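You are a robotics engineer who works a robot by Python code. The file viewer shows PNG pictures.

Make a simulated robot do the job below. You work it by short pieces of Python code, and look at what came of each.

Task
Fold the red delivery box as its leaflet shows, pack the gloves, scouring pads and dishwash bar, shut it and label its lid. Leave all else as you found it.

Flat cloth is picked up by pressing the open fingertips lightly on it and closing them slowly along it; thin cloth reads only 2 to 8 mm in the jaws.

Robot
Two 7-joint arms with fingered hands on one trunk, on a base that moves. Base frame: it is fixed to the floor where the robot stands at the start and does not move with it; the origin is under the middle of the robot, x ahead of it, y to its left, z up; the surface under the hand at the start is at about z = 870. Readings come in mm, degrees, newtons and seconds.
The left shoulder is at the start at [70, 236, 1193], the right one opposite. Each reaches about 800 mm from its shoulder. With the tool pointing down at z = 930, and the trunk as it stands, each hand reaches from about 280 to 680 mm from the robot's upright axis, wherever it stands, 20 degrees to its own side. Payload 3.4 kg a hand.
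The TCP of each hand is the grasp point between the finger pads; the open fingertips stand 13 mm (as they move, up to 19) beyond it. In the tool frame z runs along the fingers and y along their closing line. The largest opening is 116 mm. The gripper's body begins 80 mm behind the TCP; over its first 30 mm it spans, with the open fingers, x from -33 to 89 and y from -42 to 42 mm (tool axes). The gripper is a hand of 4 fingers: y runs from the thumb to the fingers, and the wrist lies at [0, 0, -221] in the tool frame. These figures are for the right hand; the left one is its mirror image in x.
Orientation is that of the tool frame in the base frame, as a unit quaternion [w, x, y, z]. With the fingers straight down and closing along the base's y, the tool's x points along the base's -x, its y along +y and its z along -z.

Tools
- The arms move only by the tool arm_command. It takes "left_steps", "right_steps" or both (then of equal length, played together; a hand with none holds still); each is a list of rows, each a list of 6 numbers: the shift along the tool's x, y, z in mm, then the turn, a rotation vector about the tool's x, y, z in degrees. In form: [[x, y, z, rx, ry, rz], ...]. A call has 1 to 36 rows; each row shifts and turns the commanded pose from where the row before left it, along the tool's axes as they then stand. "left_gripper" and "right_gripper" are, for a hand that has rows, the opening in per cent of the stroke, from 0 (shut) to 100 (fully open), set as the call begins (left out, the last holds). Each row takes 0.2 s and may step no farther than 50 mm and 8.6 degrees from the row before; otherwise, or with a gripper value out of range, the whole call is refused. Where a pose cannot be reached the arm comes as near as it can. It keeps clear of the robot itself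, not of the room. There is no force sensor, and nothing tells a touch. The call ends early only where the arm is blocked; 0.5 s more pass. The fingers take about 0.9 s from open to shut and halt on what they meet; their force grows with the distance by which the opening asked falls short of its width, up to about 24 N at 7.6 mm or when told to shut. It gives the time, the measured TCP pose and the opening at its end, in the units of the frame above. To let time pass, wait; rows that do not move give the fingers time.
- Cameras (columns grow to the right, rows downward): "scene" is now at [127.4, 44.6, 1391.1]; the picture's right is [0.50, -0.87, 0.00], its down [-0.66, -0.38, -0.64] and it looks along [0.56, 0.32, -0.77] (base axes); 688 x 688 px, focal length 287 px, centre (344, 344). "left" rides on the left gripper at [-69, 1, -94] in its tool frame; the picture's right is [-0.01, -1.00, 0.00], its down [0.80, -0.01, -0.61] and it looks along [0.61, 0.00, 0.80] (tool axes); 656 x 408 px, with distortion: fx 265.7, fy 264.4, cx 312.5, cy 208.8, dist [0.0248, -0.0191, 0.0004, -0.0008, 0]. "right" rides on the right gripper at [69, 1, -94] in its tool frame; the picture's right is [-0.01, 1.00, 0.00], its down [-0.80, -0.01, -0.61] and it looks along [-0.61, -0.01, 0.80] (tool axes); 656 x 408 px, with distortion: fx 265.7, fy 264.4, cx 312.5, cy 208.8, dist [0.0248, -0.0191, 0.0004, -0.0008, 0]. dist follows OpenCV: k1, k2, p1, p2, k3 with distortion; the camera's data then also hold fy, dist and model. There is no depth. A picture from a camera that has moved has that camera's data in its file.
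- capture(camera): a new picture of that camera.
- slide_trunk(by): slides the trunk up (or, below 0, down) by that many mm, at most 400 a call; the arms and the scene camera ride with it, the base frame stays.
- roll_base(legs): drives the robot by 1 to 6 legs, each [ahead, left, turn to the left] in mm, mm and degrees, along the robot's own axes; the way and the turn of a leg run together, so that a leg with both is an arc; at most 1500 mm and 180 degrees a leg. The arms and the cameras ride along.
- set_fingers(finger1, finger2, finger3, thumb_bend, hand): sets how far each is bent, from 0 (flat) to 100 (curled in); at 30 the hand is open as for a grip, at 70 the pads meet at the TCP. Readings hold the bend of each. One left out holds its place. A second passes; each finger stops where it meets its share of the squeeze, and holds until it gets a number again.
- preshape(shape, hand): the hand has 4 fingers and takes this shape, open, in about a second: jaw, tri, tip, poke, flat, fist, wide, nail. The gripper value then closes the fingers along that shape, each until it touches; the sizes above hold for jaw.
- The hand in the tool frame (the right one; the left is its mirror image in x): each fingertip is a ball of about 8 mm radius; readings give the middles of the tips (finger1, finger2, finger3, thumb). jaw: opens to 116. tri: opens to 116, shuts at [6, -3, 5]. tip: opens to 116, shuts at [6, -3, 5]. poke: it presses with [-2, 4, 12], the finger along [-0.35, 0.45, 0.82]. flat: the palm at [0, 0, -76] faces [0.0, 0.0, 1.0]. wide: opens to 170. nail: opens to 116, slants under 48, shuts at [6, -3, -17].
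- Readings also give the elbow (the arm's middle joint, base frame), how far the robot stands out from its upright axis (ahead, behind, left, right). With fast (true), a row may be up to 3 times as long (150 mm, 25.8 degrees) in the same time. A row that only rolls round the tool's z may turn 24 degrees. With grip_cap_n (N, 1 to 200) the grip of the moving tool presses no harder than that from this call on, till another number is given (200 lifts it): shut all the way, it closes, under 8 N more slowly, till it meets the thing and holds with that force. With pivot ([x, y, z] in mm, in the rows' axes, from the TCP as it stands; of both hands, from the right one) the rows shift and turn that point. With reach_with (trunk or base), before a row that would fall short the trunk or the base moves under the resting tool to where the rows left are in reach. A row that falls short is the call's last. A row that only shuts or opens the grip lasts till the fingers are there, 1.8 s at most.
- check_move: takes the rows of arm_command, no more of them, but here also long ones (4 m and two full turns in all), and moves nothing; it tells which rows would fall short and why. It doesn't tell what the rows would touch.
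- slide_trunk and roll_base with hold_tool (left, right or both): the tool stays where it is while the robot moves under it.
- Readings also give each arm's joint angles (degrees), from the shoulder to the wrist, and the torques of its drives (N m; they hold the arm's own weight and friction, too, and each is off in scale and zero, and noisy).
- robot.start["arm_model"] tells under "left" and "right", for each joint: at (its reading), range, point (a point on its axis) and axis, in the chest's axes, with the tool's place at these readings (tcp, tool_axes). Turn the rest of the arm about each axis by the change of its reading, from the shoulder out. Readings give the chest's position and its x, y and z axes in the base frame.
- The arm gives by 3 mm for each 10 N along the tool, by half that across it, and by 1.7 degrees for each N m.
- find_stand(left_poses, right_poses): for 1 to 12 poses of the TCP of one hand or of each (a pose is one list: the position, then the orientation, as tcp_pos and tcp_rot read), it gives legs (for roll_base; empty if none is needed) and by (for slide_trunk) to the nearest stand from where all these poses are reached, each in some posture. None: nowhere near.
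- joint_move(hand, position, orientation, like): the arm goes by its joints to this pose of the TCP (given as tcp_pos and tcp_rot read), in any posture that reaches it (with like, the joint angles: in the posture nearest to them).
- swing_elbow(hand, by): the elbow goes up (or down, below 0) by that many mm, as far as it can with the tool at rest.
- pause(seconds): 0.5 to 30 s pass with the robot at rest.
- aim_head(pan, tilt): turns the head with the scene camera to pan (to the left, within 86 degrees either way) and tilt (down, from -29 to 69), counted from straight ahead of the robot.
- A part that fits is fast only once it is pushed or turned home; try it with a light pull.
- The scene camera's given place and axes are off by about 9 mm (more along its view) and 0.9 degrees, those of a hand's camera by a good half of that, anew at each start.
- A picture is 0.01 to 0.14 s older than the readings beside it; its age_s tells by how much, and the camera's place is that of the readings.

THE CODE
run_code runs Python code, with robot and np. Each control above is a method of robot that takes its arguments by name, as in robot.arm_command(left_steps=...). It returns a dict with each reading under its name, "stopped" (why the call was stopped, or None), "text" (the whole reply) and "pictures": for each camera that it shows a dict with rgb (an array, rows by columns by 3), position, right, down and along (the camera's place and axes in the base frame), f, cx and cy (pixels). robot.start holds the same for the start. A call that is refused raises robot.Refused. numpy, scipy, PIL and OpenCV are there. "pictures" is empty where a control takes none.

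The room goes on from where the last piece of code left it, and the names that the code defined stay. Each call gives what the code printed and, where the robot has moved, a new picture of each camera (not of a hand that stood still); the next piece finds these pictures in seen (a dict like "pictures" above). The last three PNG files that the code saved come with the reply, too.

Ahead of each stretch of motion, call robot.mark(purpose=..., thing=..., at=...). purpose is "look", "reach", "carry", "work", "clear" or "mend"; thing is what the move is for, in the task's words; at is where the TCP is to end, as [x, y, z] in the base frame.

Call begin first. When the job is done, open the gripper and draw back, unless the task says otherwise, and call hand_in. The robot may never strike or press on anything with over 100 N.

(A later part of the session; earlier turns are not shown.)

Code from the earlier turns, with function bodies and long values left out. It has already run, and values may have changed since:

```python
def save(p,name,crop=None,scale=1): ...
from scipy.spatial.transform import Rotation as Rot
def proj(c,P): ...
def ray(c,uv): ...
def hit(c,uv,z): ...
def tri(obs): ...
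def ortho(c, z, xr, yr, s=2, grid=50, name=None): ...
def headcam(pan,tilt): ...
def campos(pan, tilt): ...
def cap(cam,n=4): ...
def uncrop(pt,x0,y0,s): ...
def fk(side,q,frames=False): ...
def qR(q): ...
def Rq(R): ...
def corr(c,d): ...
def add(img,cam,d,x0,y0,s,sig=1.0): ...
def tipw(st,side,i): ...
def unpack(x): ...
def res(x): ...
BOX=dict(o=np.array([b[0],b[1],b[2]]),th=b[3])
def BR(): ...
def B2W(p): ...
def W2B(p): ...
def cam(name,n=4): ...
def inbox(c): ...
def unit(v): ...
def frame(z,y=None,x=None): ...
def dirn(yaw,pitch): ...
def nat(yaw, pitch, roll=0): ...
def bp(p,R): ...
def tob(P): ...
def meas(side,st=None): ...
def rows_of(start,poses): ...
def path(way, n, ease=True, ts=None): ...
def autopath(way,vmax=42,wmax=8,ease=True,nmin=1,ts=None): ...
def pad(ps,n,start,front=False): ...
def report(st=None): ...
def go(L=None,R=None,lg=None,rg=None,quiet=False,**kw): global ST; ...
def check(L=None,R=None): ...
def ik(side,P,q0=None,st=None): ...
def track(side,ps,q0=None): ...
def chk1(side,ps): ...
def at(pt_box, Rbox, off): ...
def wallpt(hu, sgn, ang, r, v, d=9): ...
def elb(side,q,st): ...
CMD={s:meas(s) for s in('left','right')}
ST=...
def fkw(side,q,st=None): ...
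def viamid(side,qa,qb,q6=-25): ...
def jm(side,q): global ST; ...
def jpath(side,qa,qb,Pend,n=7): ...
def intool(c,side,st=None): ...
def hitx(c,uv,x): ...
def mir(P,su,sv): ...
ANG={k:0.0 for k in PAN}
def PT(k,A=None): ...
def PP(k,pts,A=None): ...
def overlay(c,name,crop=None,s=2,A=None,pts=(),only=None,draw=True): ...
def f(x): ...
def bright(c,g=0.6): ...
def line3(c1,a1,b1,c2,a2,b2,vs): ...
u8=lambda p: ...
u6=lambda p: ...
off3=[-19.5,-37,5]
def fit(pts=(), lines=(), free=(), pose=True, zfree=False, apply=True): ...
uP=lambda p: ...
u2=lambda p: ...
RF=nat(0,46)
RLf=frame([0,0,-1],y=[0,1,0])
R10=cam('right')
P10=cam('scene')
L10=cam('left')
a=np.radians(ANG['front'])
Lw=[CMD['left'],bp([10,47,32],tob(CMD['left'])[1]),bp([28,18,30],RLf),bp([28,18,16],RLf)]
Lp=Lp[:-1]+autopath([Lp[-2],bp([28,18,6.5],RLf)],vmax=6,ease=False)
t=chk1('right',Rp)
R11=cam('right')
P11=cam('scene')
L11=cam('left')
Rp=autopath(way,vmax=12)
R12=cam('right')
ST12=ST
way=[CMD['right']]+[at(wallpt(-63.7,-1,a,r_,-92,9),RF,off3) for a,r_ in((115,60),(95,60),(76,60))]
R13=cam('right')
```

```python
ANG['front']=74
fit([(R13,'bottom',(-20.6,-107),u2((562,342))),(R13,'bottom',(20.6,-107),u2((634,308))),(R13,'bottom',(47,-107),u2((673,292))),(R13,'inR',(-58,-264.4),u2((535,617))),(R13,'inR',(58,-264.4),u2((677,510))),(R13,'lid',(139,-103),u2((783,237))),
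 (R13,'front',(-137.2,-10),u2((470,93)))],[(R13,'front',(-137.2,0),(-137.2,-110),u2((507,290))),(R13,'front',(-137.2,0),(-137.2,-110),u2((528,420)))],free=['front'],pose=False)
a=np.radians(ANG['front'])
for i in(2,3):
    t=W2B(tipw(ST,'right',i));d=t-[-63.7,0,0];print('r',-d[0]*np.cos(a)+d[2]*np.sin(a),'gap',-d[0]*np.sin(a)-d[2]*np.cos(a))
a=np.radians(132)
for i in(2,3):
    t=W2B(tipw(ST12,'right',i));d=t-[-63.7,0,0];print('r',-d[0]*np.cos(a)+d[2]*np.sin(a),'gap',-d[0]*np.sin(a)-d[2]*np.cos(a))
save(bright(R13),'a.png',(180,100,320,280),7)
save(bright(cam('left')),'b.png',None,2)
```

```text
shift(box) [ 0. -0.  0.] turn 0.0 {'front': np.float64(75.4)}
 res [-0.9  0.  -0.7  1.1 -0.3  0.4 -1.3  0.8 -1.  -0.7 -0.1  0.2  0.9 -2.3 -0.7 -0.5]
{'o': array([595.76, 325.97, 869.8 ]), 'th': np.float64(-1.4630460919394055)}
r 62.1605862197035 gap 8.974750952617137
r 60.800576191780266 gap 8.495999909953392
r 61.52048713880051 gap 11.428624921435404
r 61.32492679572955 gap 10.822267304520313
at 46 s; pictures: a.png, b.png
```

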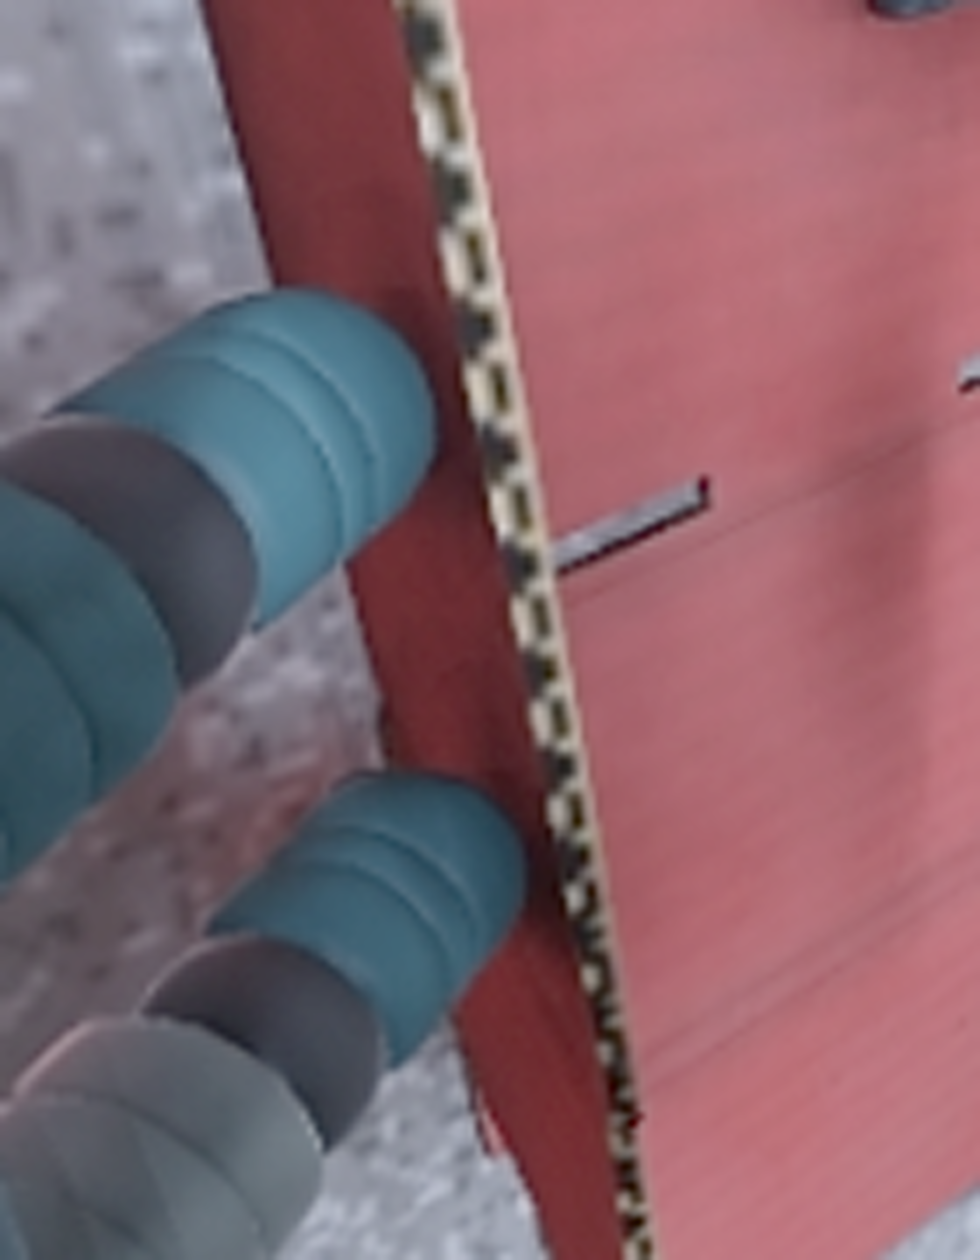

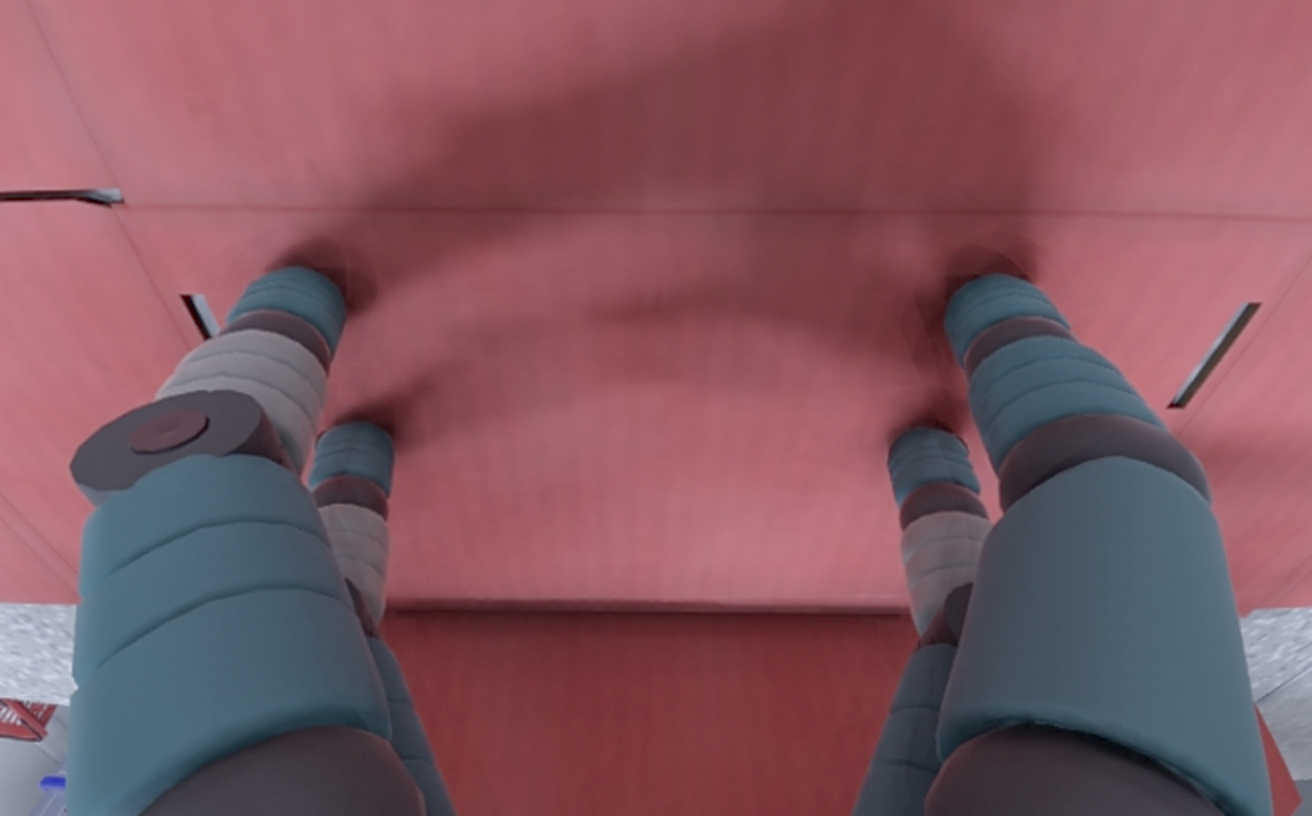

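```python
Lp=autopath([CMD['left'],bp([30,20,19],RLf),bp([46,42,19],RLf),bp([48,44,6.5],RLf)],vmax=12)
robot.mark(purpose="work",thing="red delivery box (hold the bottom)",at=list(map(float,Lp[-1][0])))
go(L=Lp,lg=100,quiet=True)
way=[CMD['right']]+[at(wallpt(-63.7,-1,a,r_,-92,d),RF,off3) for a,r_,d in((90,59,9),(105,59,9),(120,59,9),(135,59,10),(150,59,11),(166,59,12))]
Rp=autopath(way,vmax=18);print(chk1('right',Rp))
robot.mark(purpose="work",thing="red delivery box (break the front wall's crease)",at=list(map(float,Rp[-1][0])))
go(R=Rp)
R14=cam('right');P14=cam('scene');ANG['front']=164
overlay(R14,'a.png',s=2);overlay(P14,'b.png',(200,270,490,470),5)
```

```text
every row is in reach
t 50.0 stopped None
left tcp(box) [48.22 44.47 15.4 ] err(box) [0.22 0.47 8.9 ] rot err [ 0.01 -0.46  0.2 ] w 115.0 jaw [29.0, 29.0, 30.0, 31.0]
   tips tool [[-19.7, 67.5, 4.0], [18.6, 66.1, 3.4], [18.3, -65.6, 4.0], [-19.2, -66.5, 4.1]]
   tips box [[67.7, 112.0, 11.6], [29.4, 110.5, 11.9], [30.2, -21.2, 11.3], [67.7, -22.0, 11.4]]
   q [44.1, -7.1, -29.1, 56.3, 15.3, -98.1, 130.7] tau [4.76, -3.91, 0.01, 0.81, 1.22, -1.02, -0.07]
right tcp(box) [  6.1  -72.44  65.  ] err(box) [-7.69  0.06  9.79] rot err [0.65 0.83 0.68] w 52.1 jaw [50.0, 50.0, 52.0, 53.0]
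   tips tool [[19.2, 37.0, 4.4], [-18.7, 37.4, 4.8], [-19.3, -35.1, 5.0], [17.4, -30.8, 3.3]]
   tips box [[35.9, -53.1, 87.3], [36.9, -91.0, 86.9], [-15.9, -91.7, 37.1], [-14.3, -55.0, 41.7]]
   q [64.3, 38.7, -92.3, 109.6, 22.9, -62.4, 75.2] tau [6.41, 2.09, 2.38, -3.03, -0.24, 0.08, 0.05]
at 50 s; pictures: scene, right, left, a.png, b.png
```

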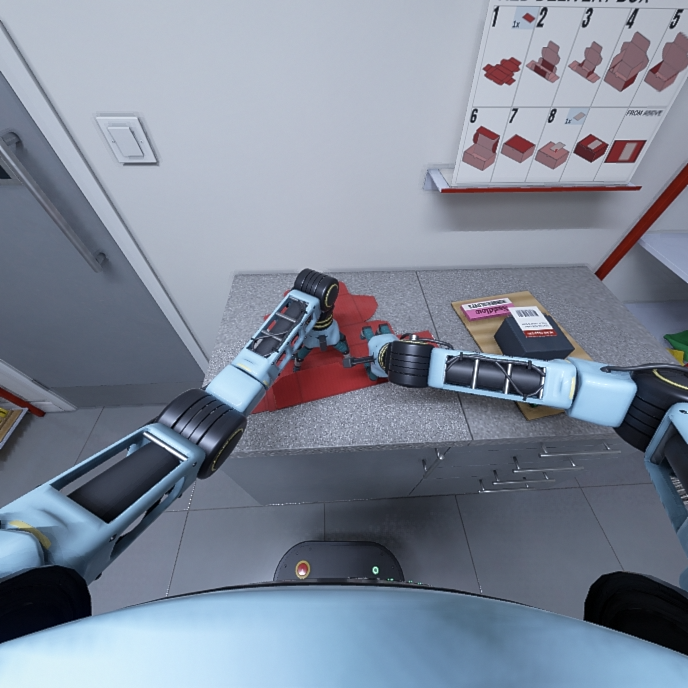

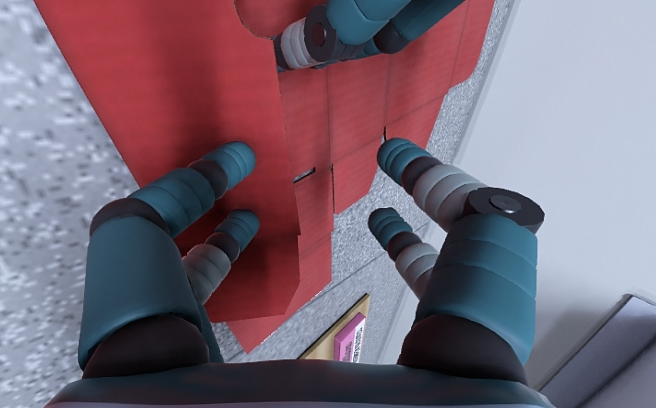

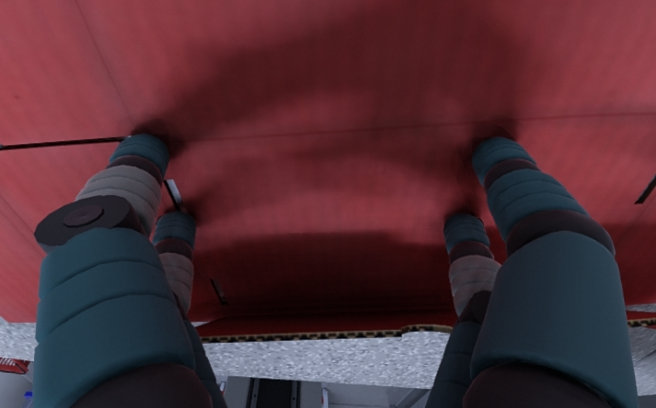

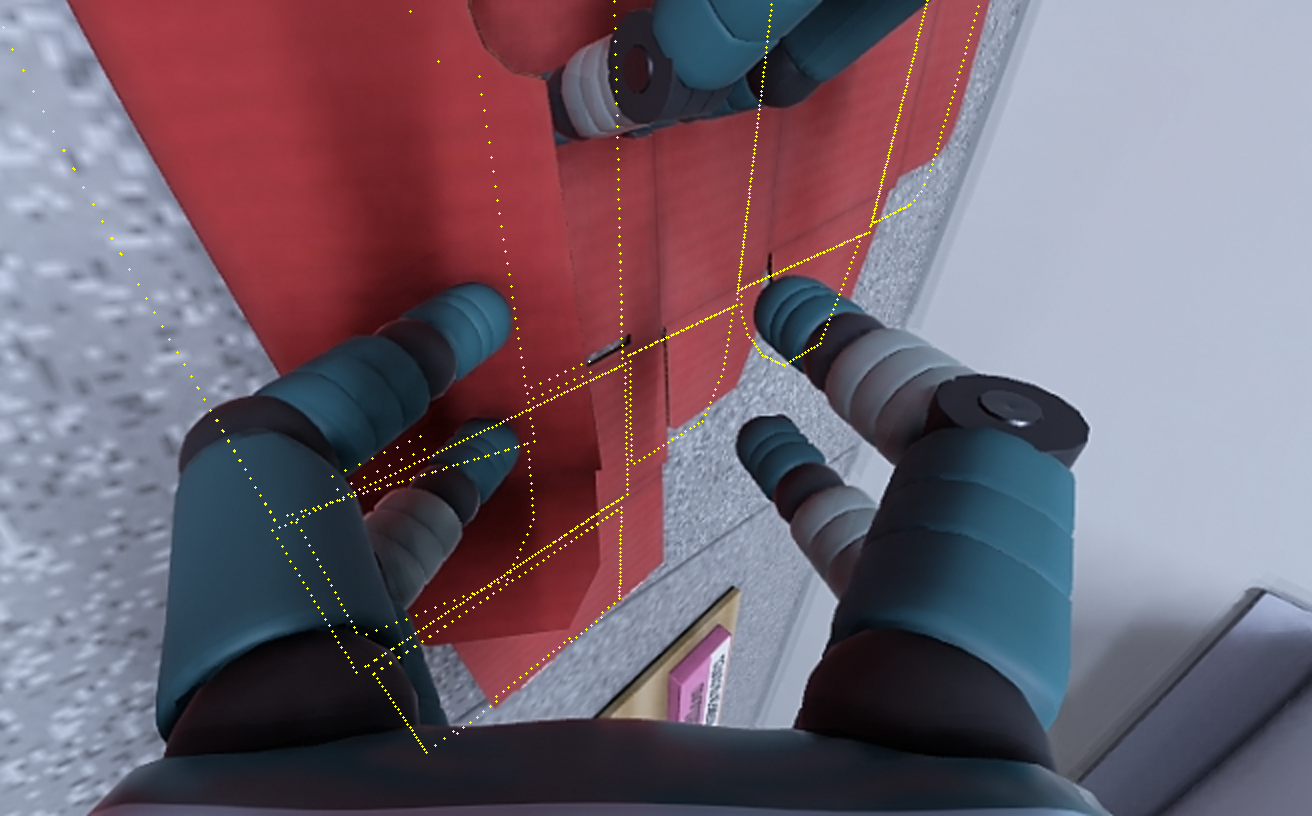

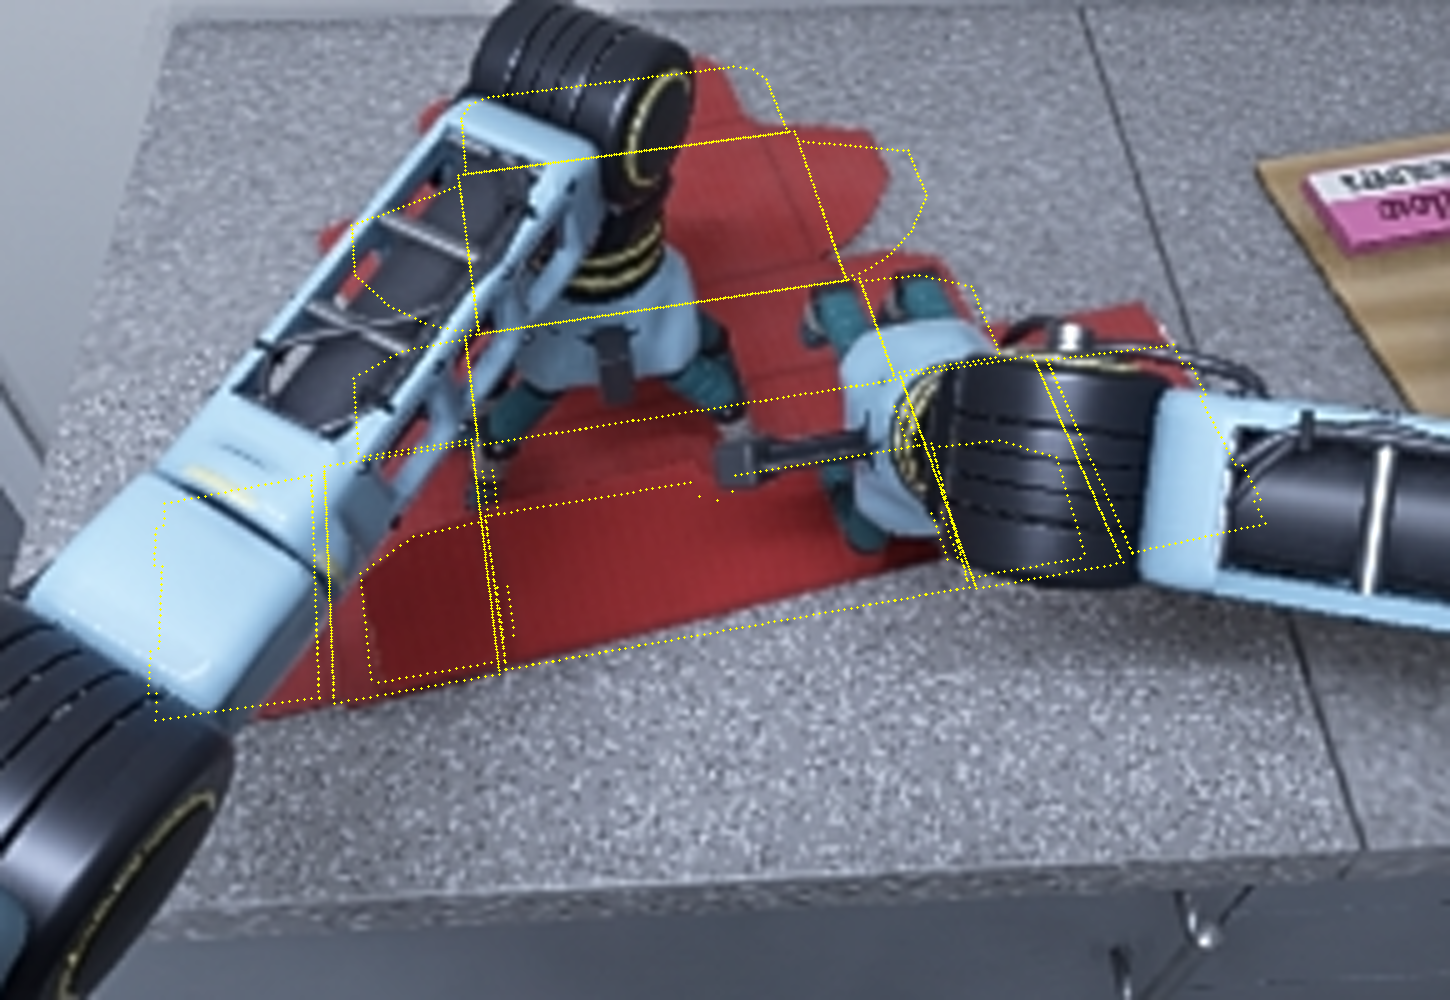

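```python
L14=cam('left');ANG['front']=148
fit([(R14,'bottom',(47,-107),u2((630,340))),(R14,'inR',(-58,-264.4),u2((497,707))),(R14,'inR',(58,-264.4),u2((664,567))),(R14,'lid',(139,-103),u2((770,254))),
 (R14,'front',(-137.2,-10),u2((546,80))),(R14,'front',(-137.2,-110),u2((601,468))),(R14,'earFR',(-119.5,-170),u2((578,625))),
 (L14,'bottom',(47,107),(171,180)),(L14,'bottom',(-20.6,107),(213,278)),(L14,'bottom',(-47,107),(226,303)),(L14,'bottom',(20.6,-107),(638,203)),(P14,'inR',(58,-264.4),uP((1143,303)))],free=['front'],zfree=False)
overlay(R14,'a.png',s=2);overlay(L14,'b.png',s=2);report()
print(PP('front',(-137.2,-20)))
```

```text
shift(box) [12.55 -0.68 -0.  ] turn 4.55 {'front': np.float64(141.6)}
 res [ -0.3   0.2  -1.6  -1.5  -1.7  -3.4  -0.6   1.5   2.8   1.6   1.9   0.6  -2.5 -18.4  -3.2   0.3   0.2   1.   -1.    1.9   0.1   0.2  -0.4  -0.6]
{'o': array([608.29, 324.97, 869.8 ]), 'th': np.float64(3.0882038840180615)}
t 50.0 stopped None
left tcp(box) [39.14 42.18 15.4 ] err(box) [0.26 0.45 8.9 ] rot err [-0.03 -0.46  0.2 ] w 115.0 jaw [29.0, 29.0, 30.0, 31.0]
   tips tool [[-19.7, 67.5, 4.0], [18.6, 66.1, 3.4], [18.3, -65.6, 4.0], [-19.2, -66.5, 4.1]]
   tips box [[63.9, 108.0, 11.6], [25.6, 109.5, 11.9], [16.0, -21.8, 11.3], [53.3, -25.6, 11.5]]
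   q [44.1, -7.1, -29.1, 56.3, 15.3, -98.1, 130.7] tau [4.76, -3.91, 0.01, 0.81, 1.22, -1.02, -0.07]
right tcp(box) [-12.13 -71.02  65.  ] err(box) [-7.66  0.67  9.79] rot err [0.72 0.77 0.68] w 52.1 jaw [50.0, 50.0, 52.0, 53.0]
   tips tool [[19.2, 37.0, 4.4], [-18.7, 37.4, 4.8], [-19.3, -35.1, 5.0], [17.4, -30.8, 3.3]]
   tips box [[19.1, -54.1, 87.3], [17.1, -92.0, 86.9], [-35.5, -88.5, 37.1], [-31.1, -52.0, 41.7]]
   q [64.3, 38.7, -92.3, 109.6, 22.9, -62.4, 75.2] tau [6.41, 2.09, 2.38, -3.03, -0.24, 0.08, 0.05]
[ -6.08 -20.    45.64]
at 50 s; pictures: a.png, b.png
```

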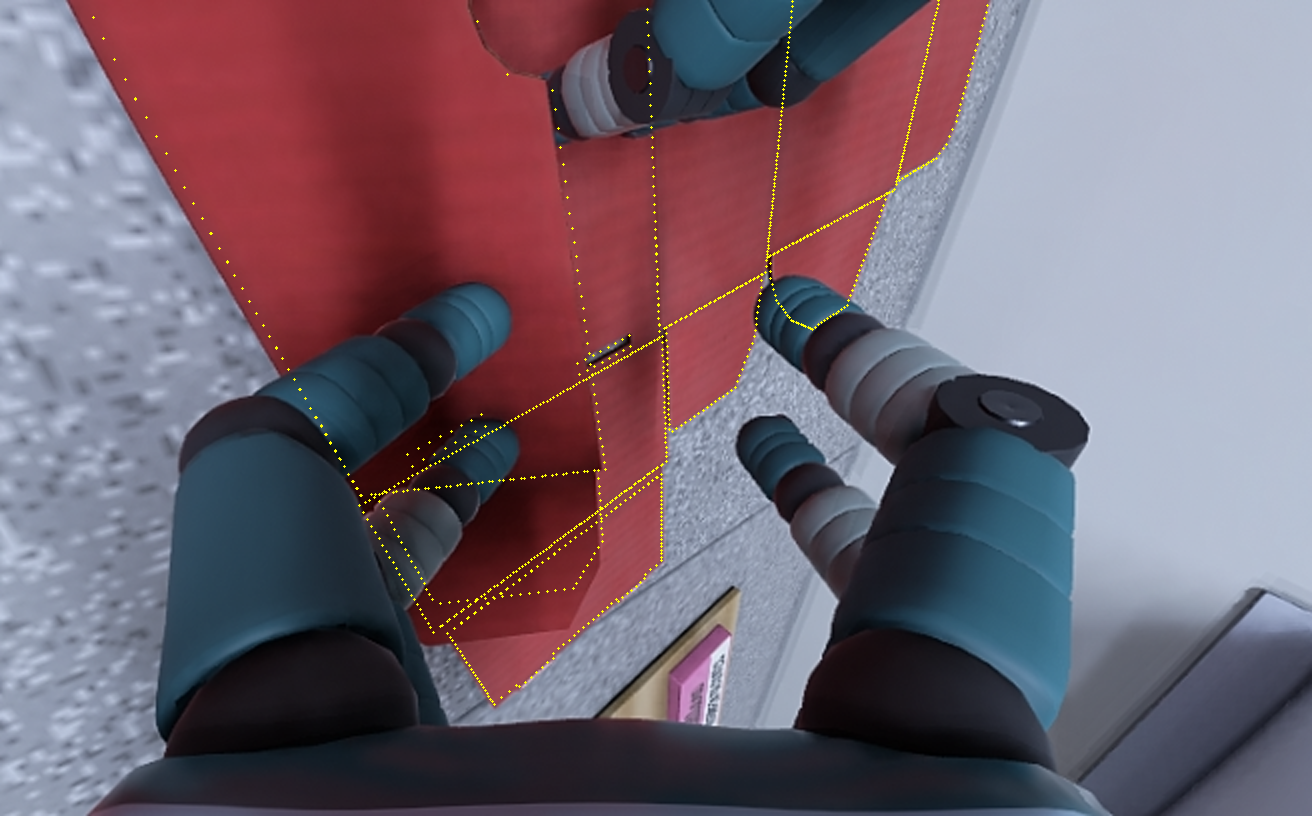

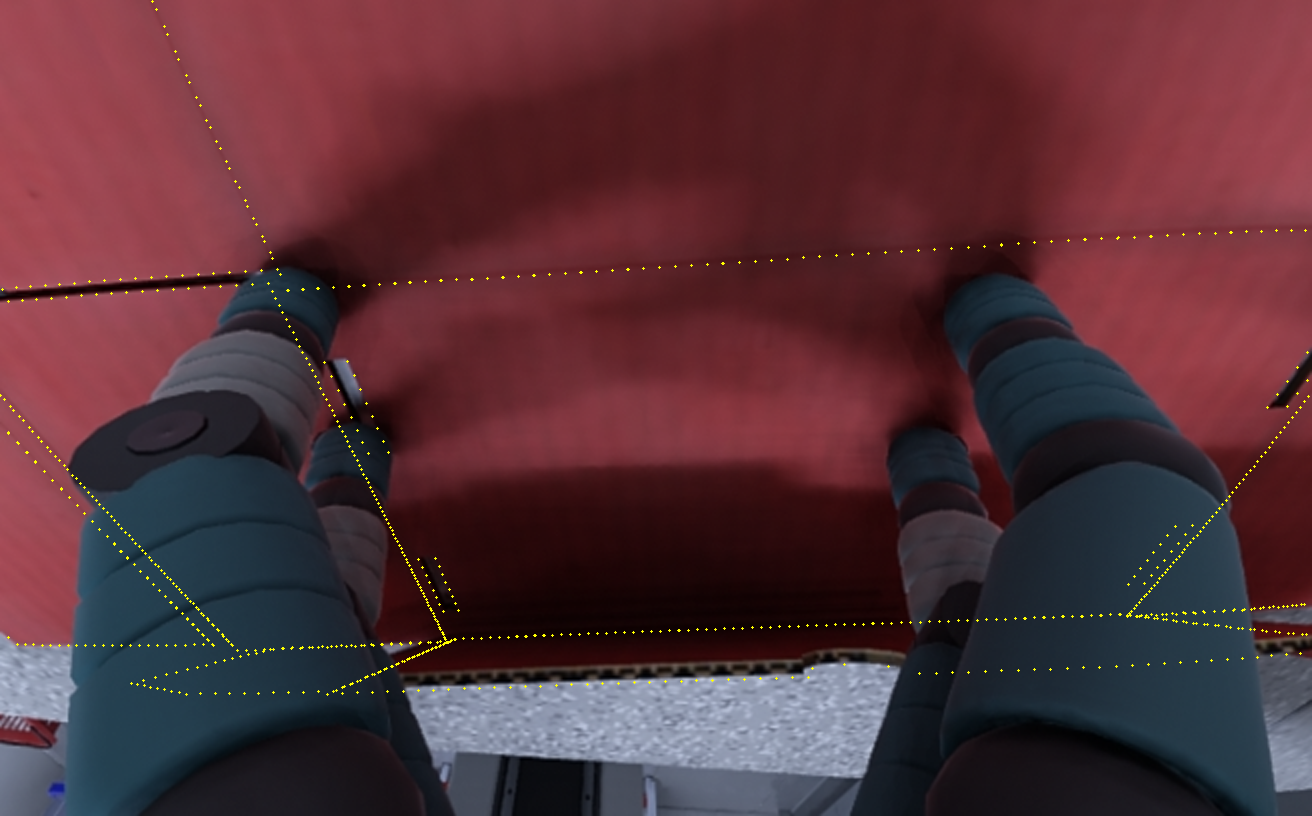

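```python
pm,Rm=meas('right');pc,Rc=CMD['right']
go(R=[(pc+(pm-pc)*0.35,Rc),(pc+(pm-pc)*0.7,Rc)],quiet=True)
ST=robot.pause(seconds=6);report()
R15=cam('right');overlay(R15,'a.png',s=2)
RF=nat(0,52)
way=[CMD['right']]+[at(wallpt(-63.7,-1,a,r_,-90,d),RF,off3) for a,r_,d in((125,52,10),(100,56,9),(80,58,9),(62,58,9))]
robot.mark(purpose="work",thing="red delivery box (let the front wall rise)",at=list(map(float,way[-1][0])))
go(R=autopath(way,vmax=18))
R16=cam('right');P16=cam('scene');ANG['front']=75
overlay(R16,'b.png',s=2)
```

```text
t 57.2 stopped None
left tcp(box) [39.33 41.97 15.4 ] err(box) [0.45 0.24 8.9 ] rot err [-0.13 -0.22 -0.03] w 115.7 jaw [30.0, 30.0, 30.0, 30.0]
   tips tool [[-19.1, 65.6, 5.2], [18.6, 66.2, 4.7], [18.3, -66.1, 5.1], [-17.8, -66.5, 5.4]]
   tips box [[63.6, 105.8, 10.2], [26.1, 109.4, 10.5], [15.8, -22.5, 10.4], [51.8, -25.7, 10.2]]
   q [44.1, -7.1, -29.2, 56.6, 15.4, -98.5, 130.8] tau [5.36, -2.36, 0.15, 0.51, 0.33, -0.07, 0.01]
right tcp(box) [-13.57 -69.94  66.8 ] err(box) [-3.74  1.28  4.74] rot err [0.82 0.46 0.38] w 57.9 jaw [50.0, 50.0, 50.0, 50.0]
   tips tool [[19.2, 37.0, 4.4], [-18.7, 37.4, 4.8], [-18.5, -38.2, 4.9], [19.0, -36.4, 5.1]]
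   tips box [[17.6, -53.3, 89.3], [15.4, -91.1, 88.8], [-39.2, -86.2, 36.7], [-35.0, -48.9, 38.3]]
   q [64.0, 39.1, -92.1, 110.8, 22.0, -63.2, 75.9] tau [8.59, 2.1, 4.45, -1.01, -0.48, -0.27, 0.01]
t 60.2 stopped None
left tcp(box) [39.63 41.96 14.1 ] err(box) [0.75 0.23 7.6 ] rot err [-0.24 -0.21 -0.03] w 115.9 jaw [30.0, 30.0, 30.0, 29.0]
   tips tool [[-19.1, 65.6, 5.2], [18.6, 66.2, 4.7], [19.3, -66.2, 6.0], [-17.8, -66.5, 5.4]]
   tips box [[63.9, 105.8, 8.7], [26.4, 109.4, 9.1], [15.1, -22.5, 8.3], [52.1, -25.8, 9.0]]
   q [43.7, -7.0, -29.2, 57.2, 15.4, -98.6, 130.8] tau [5.78, -1.77, 0.42, 0.5, 0.0, 0.43, 0.01]
right tcp(box) [-72.44 -69.57  75.2 ] err(box) [0.36 0.93 1.5 ] rot err [-0.01 -0.23  0.17] w 57.8 jaw [50.0, 50.0, 50.0, 50.0]
   tips tool [[19.2, 37.0, 4.4], [-18.7, 37.4, 4.8], [-18.4, -36.6, 4.8], [18.3, -36.6, 4.8]]
   tips box [[-40.7, -50.3, 94.6], [-40.0, -88.2, 94.6], [-98.2, -88.0, 48.8], [-98.3, -51.3, 48.8]]
   q [65.5, 47.2, -93.8, 123.6, 27.2, -66.4, 72.6] tau [9.14, 0.9, 6.28, 2.0, -0.4, 0.0, 0.1]
at 60 s; pictures: scene, right, a.png, b.png
```

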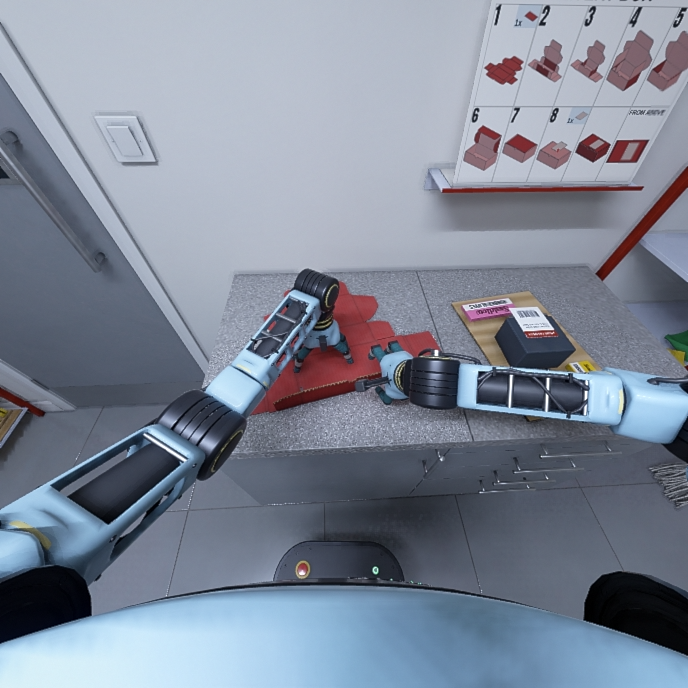

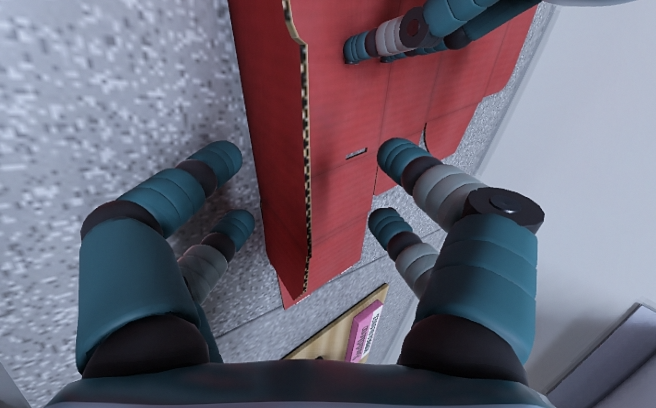

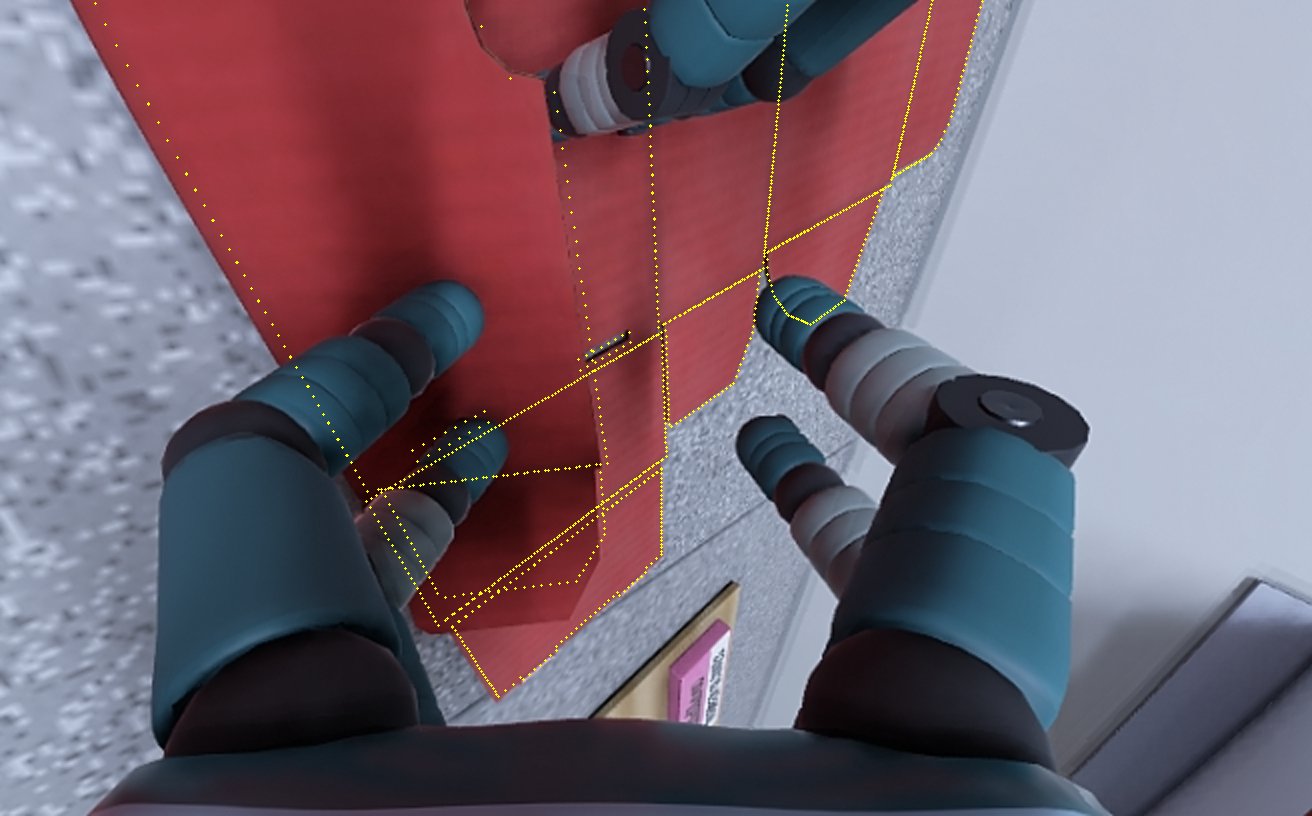

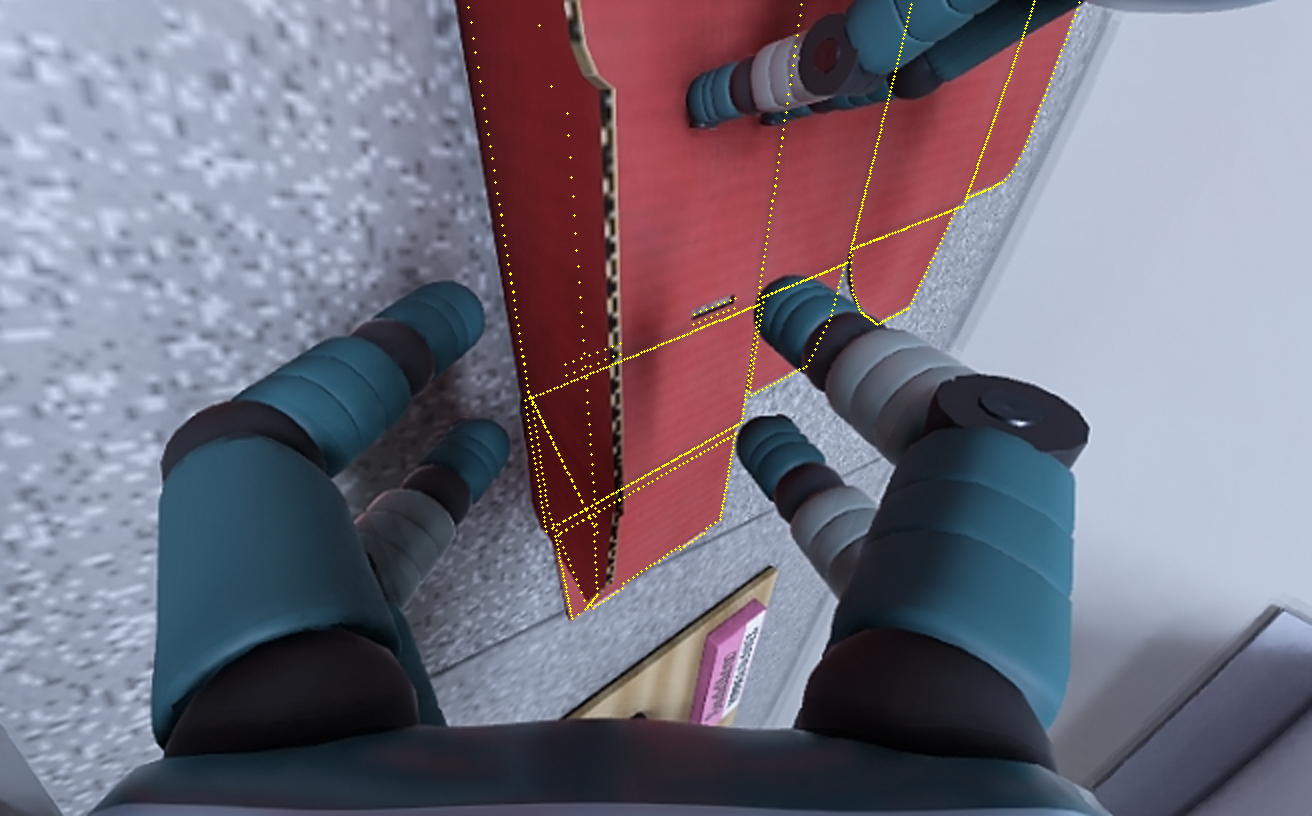

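```python
L16=cam('left');ANG['front']=83
fit([(R16,'bottom',(20.6,-107),u2((694,318))),(R16,'bottom',(47,-107),u2((734,300))),(R16,'inR',(-58,-264.4),u2((571,618))),(R16,'inR',(58,-264.4),u2((721,520))),(R16,'lid',(139,-103),u2((851,247))),(R16,'wingR',(193,-166),u2((878,324))),
 (R16,'front',(-137.2,-10),u2((614,90))),(R16,'earFR',(-119.5,-170),u2((598,598))),(P16,'inR',(58,-264.4),(428.6,331.5))],[(R16,'front',(-137.2,0),(-137.2,-110),u2((619,300))),(R16,'front',(-137.2,0),(-137.2,-110),u2((621,450)))],free=['front','earFR'])
overlay(L16,'a.png',s=2);overlay(P16,'b.png',(200,270,490,470),5)
def rob(pw):
    x,y,h=ST['robot x, y, heading'];Rr=Rot.from_euler('z',h,degrees=True).as_matrix();return (np.asarray(pw)-[x,y,0])@Rr
print('box in robot frame',rob(BOX['o']),BOX['th']-ST['robot x, y, heading'][2],ST['robot x, y, heading'],ST['chest position'],ST['trunk travel left (down, up)'])
ZC=BOX['o'][2]-2
ortho(P16,ZC,(250,1050),(-350,750),1.25,name='c.png')
```

```text
shift(box) [0.33 1.3  0.  ] turn -0.27 {'front': np.float64(81.3), 'earFR': np.float64(-1.1)}
 res [-0.3 -0.8  0.3  0.2 -0.4 -0.4 -1.  -0.7  0.8  0.5 -0.7 -0.2  0.1  0.   0.3  0.8 -0.4 -1.1 -0.3  0.2]
{'o': array([608.54, 326.28, 869.8 ]), 'th': np.float64(2.818783303099586)}
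box in robot frame [520.94  -3.07 869.8 ] 16.218783303099585 [102.5, 450.0, -13.4] [102.4, 450.1, 1263.8] [-770.0, 170.0]
at 60 s; pictures: a.png, b.png, c.png
```

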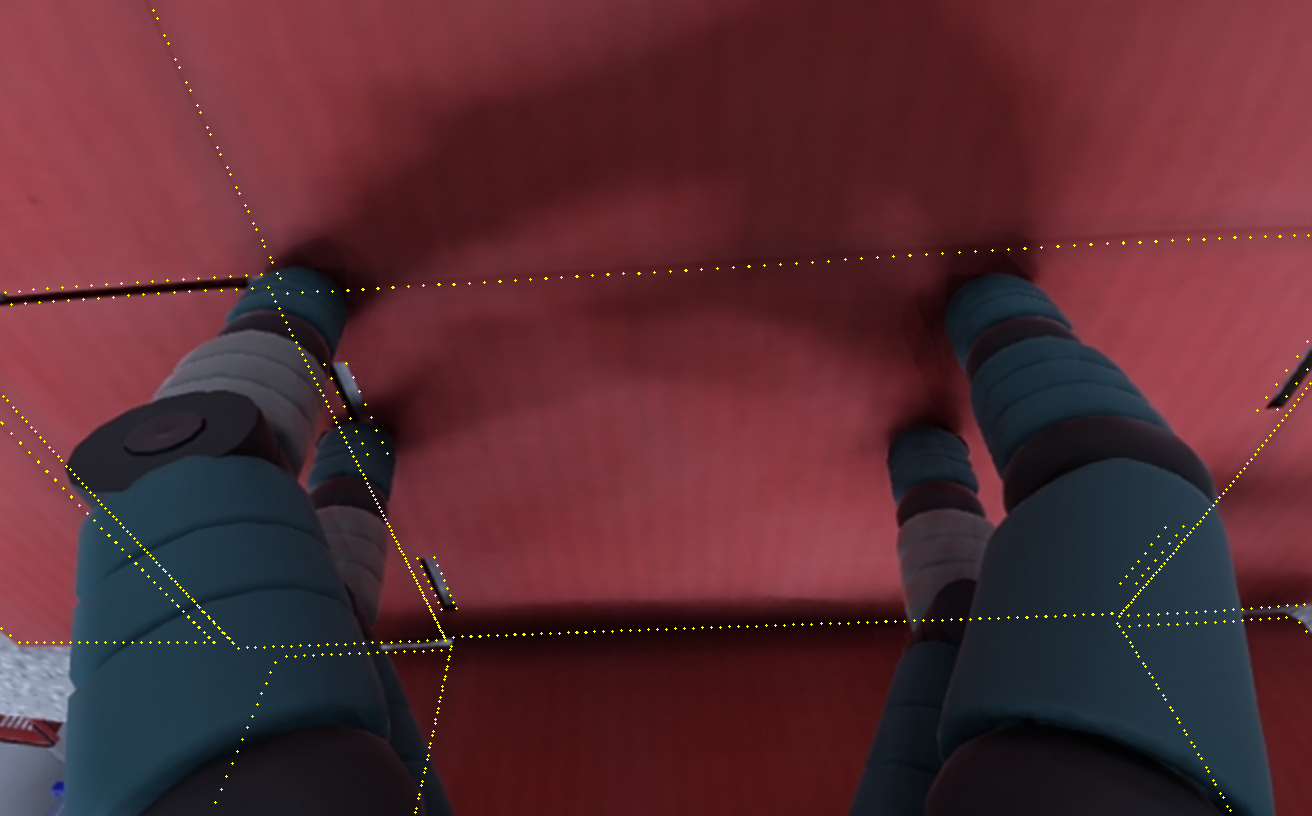

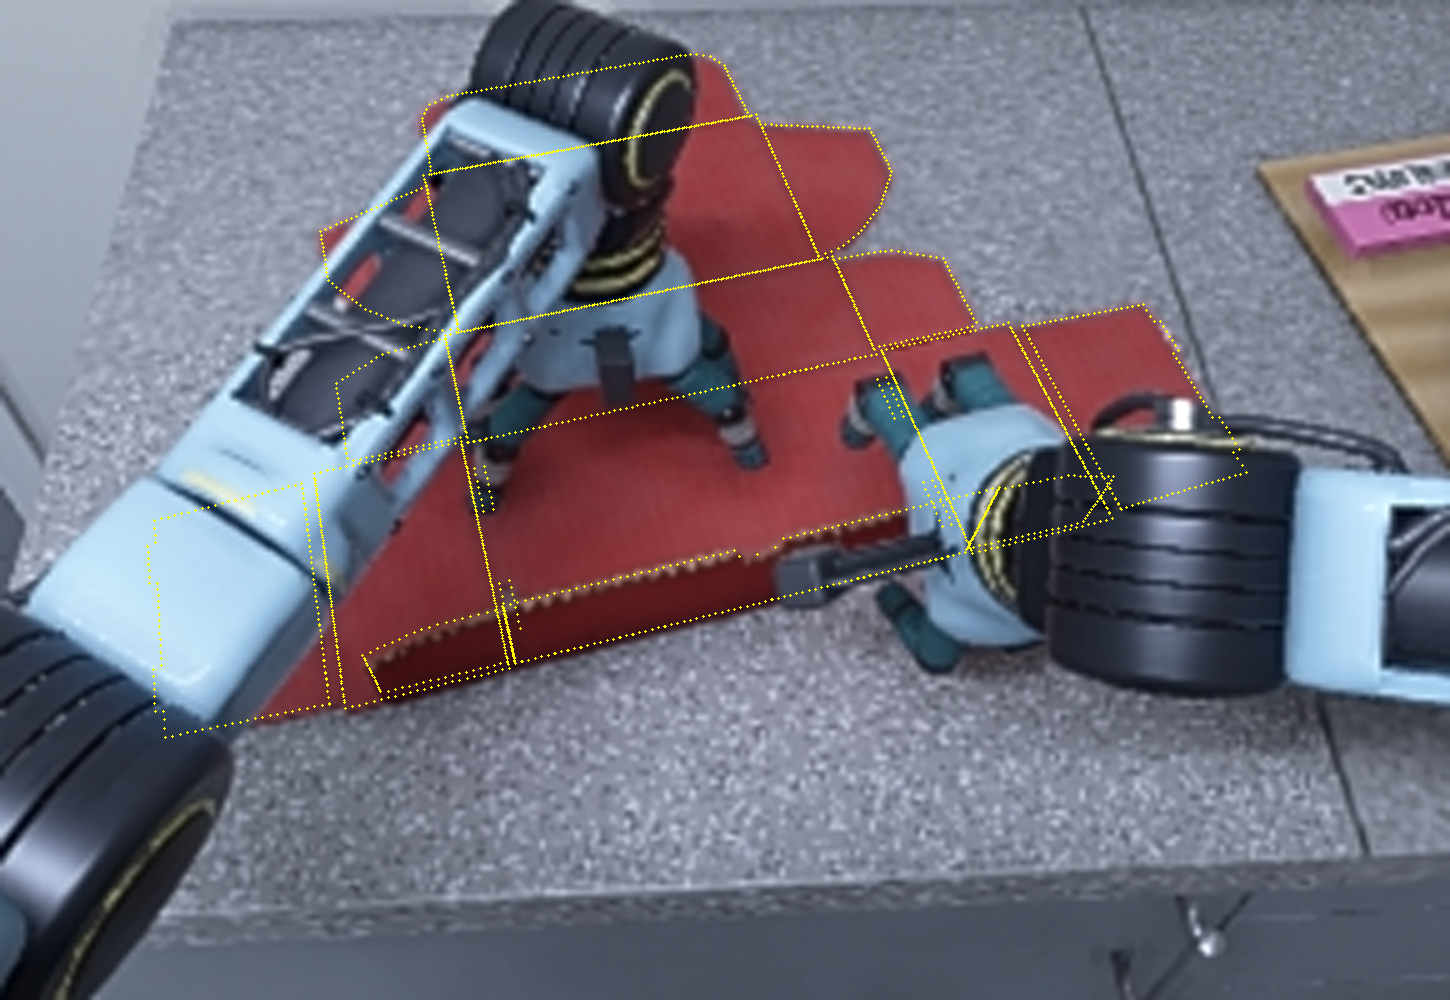

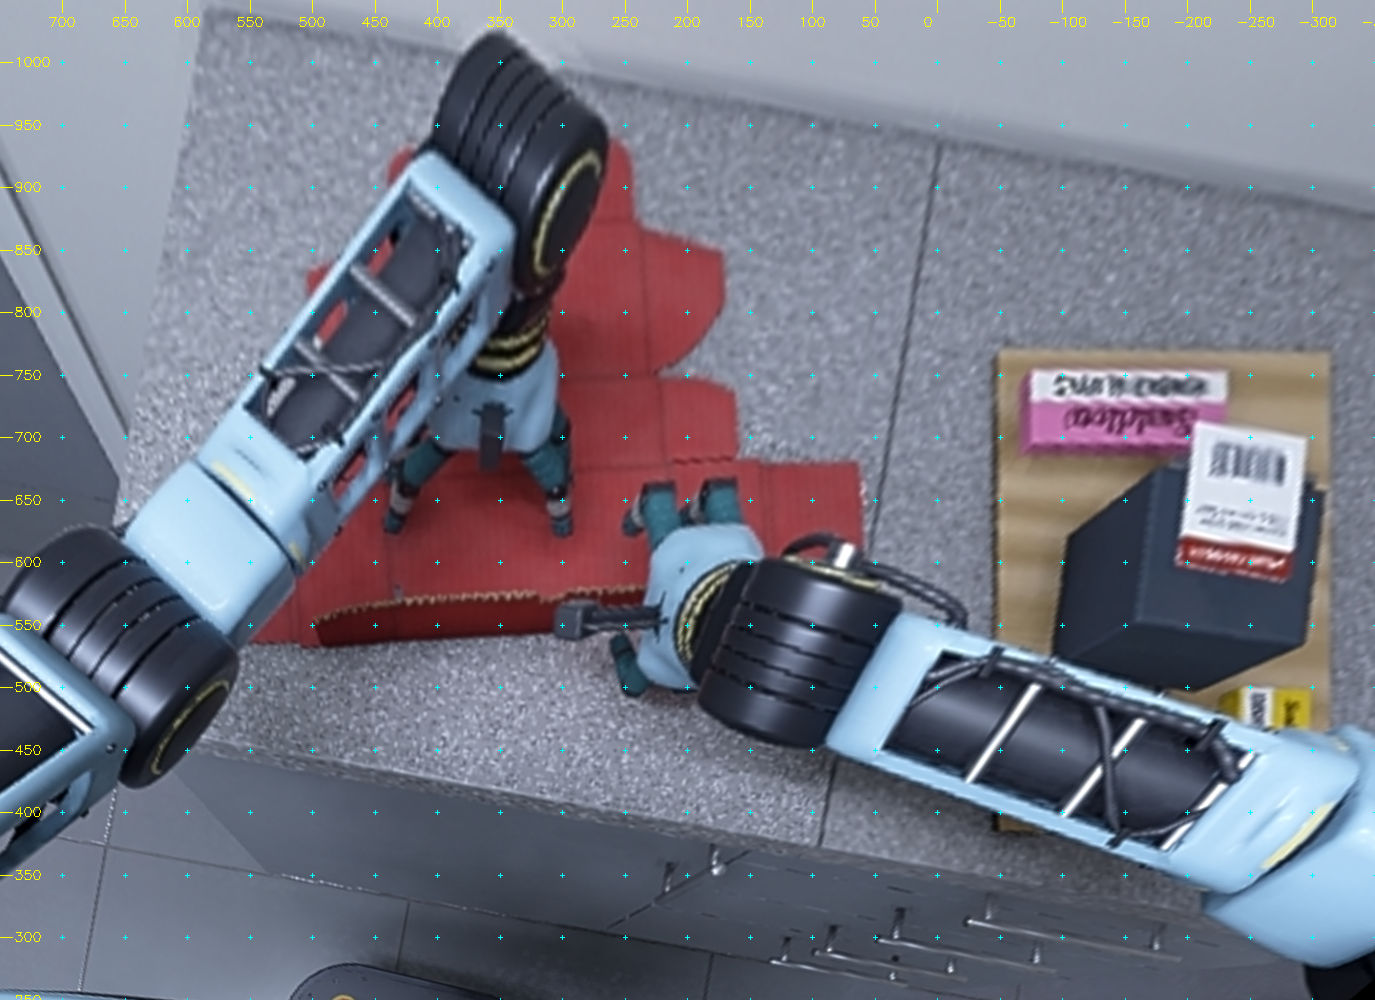

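```python
def Ry(a): return Rot.from_euler('y',a,degrees=True).as_matrix()
def Rx(a): return Rot.from_euler('x',a,degrees=True).as_matrix()
def Rz(a): return Rot.from_euler('z',a,degrees=True).as_matrix()
def rotabout(P,pt,R): # box-frame pose
    return (np.asarray(pt,float)+R@(P[0]-pt),R@P[1])
SH=(np.array([539.6,342.8,BOX['o'][2]])-BOX['o'])@BR();print('shift',SH)
PinF=(wallpt(-63.7,-1,81.3,48,0,1),nat(0,81.3))
Rp=autopath([CMD['right'],bp(PinF[0]+[0,-35,14],nat(0,68)),bp(*PinF)],vmax=16,wmax=5)
RLp=frame([0,-np.cos(np.radians(10)),-np.sin(np.radians(10))],x=[-1,0,0])
LpreB=(np.array([175,215,70.])+SH,Ry(-12)@RLp)
Lp=autopath([CMD['left'],bp([45,55,50],RLf),bp([75,150,95],Rx(-35)@RLf),bp(*LpreB)],vmax=35,wmax=8)
Rp=pad(Rp,len(Lp),CMD['right'],front=True) if len(Rp)<len(Lp) else Rp
print(len(Lp),len(Rp));r=check(Lp,Rp);print(track('left',Lp[::2]).round())
PinT=rotabout((PinF[0]+SH,PinF[1]),np.array([-64.7,0,-2])+SH,Ry(-27))
print(PinT[0],chk1('right',Rp+autopath([Rp[-1],bp(*PinT)])))
```

```text
shift [-68.05  19.89   0.  ]
13 13
13 rows: every row is in reach
left fingertips at the last pose, as now bent (base frame): [[736.0, 574.0, 879.0], [699.0, 572.0, 871.0], [673.0, 548.0, 998.0], [709.0, 550.0, 1006.0]]
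right fingertips at the last pose, as now bent (base frame): [[573.0, 344.0, 918.0], [575.0, 306.0, 918.0], [502.0, 302.0, 907.0], [500.0, 340.0, 908.0]]
[[ 51.   2. -46.  58.  36. -96. 141.   0.]
 [ 53.  18. -51.  73.  54. -93. 146.   0.]
 [ 48.  34. -45.  84.  70. -82. 140.   0.]
 [ 39.  43. -38.  84.  86. -71. 124.   0.]
 [ 29.  43. -25.  78. 100. -68. 102.   0.]
 [ 25.  35. -13.  62. 109. -77.  79.   0.]
 [ 31.  30.  -9.  43. 112. -85.  65.   0.]]
[-161.58   19.89   38.63] every row is in reach
at 60 s; pictures: scene
```

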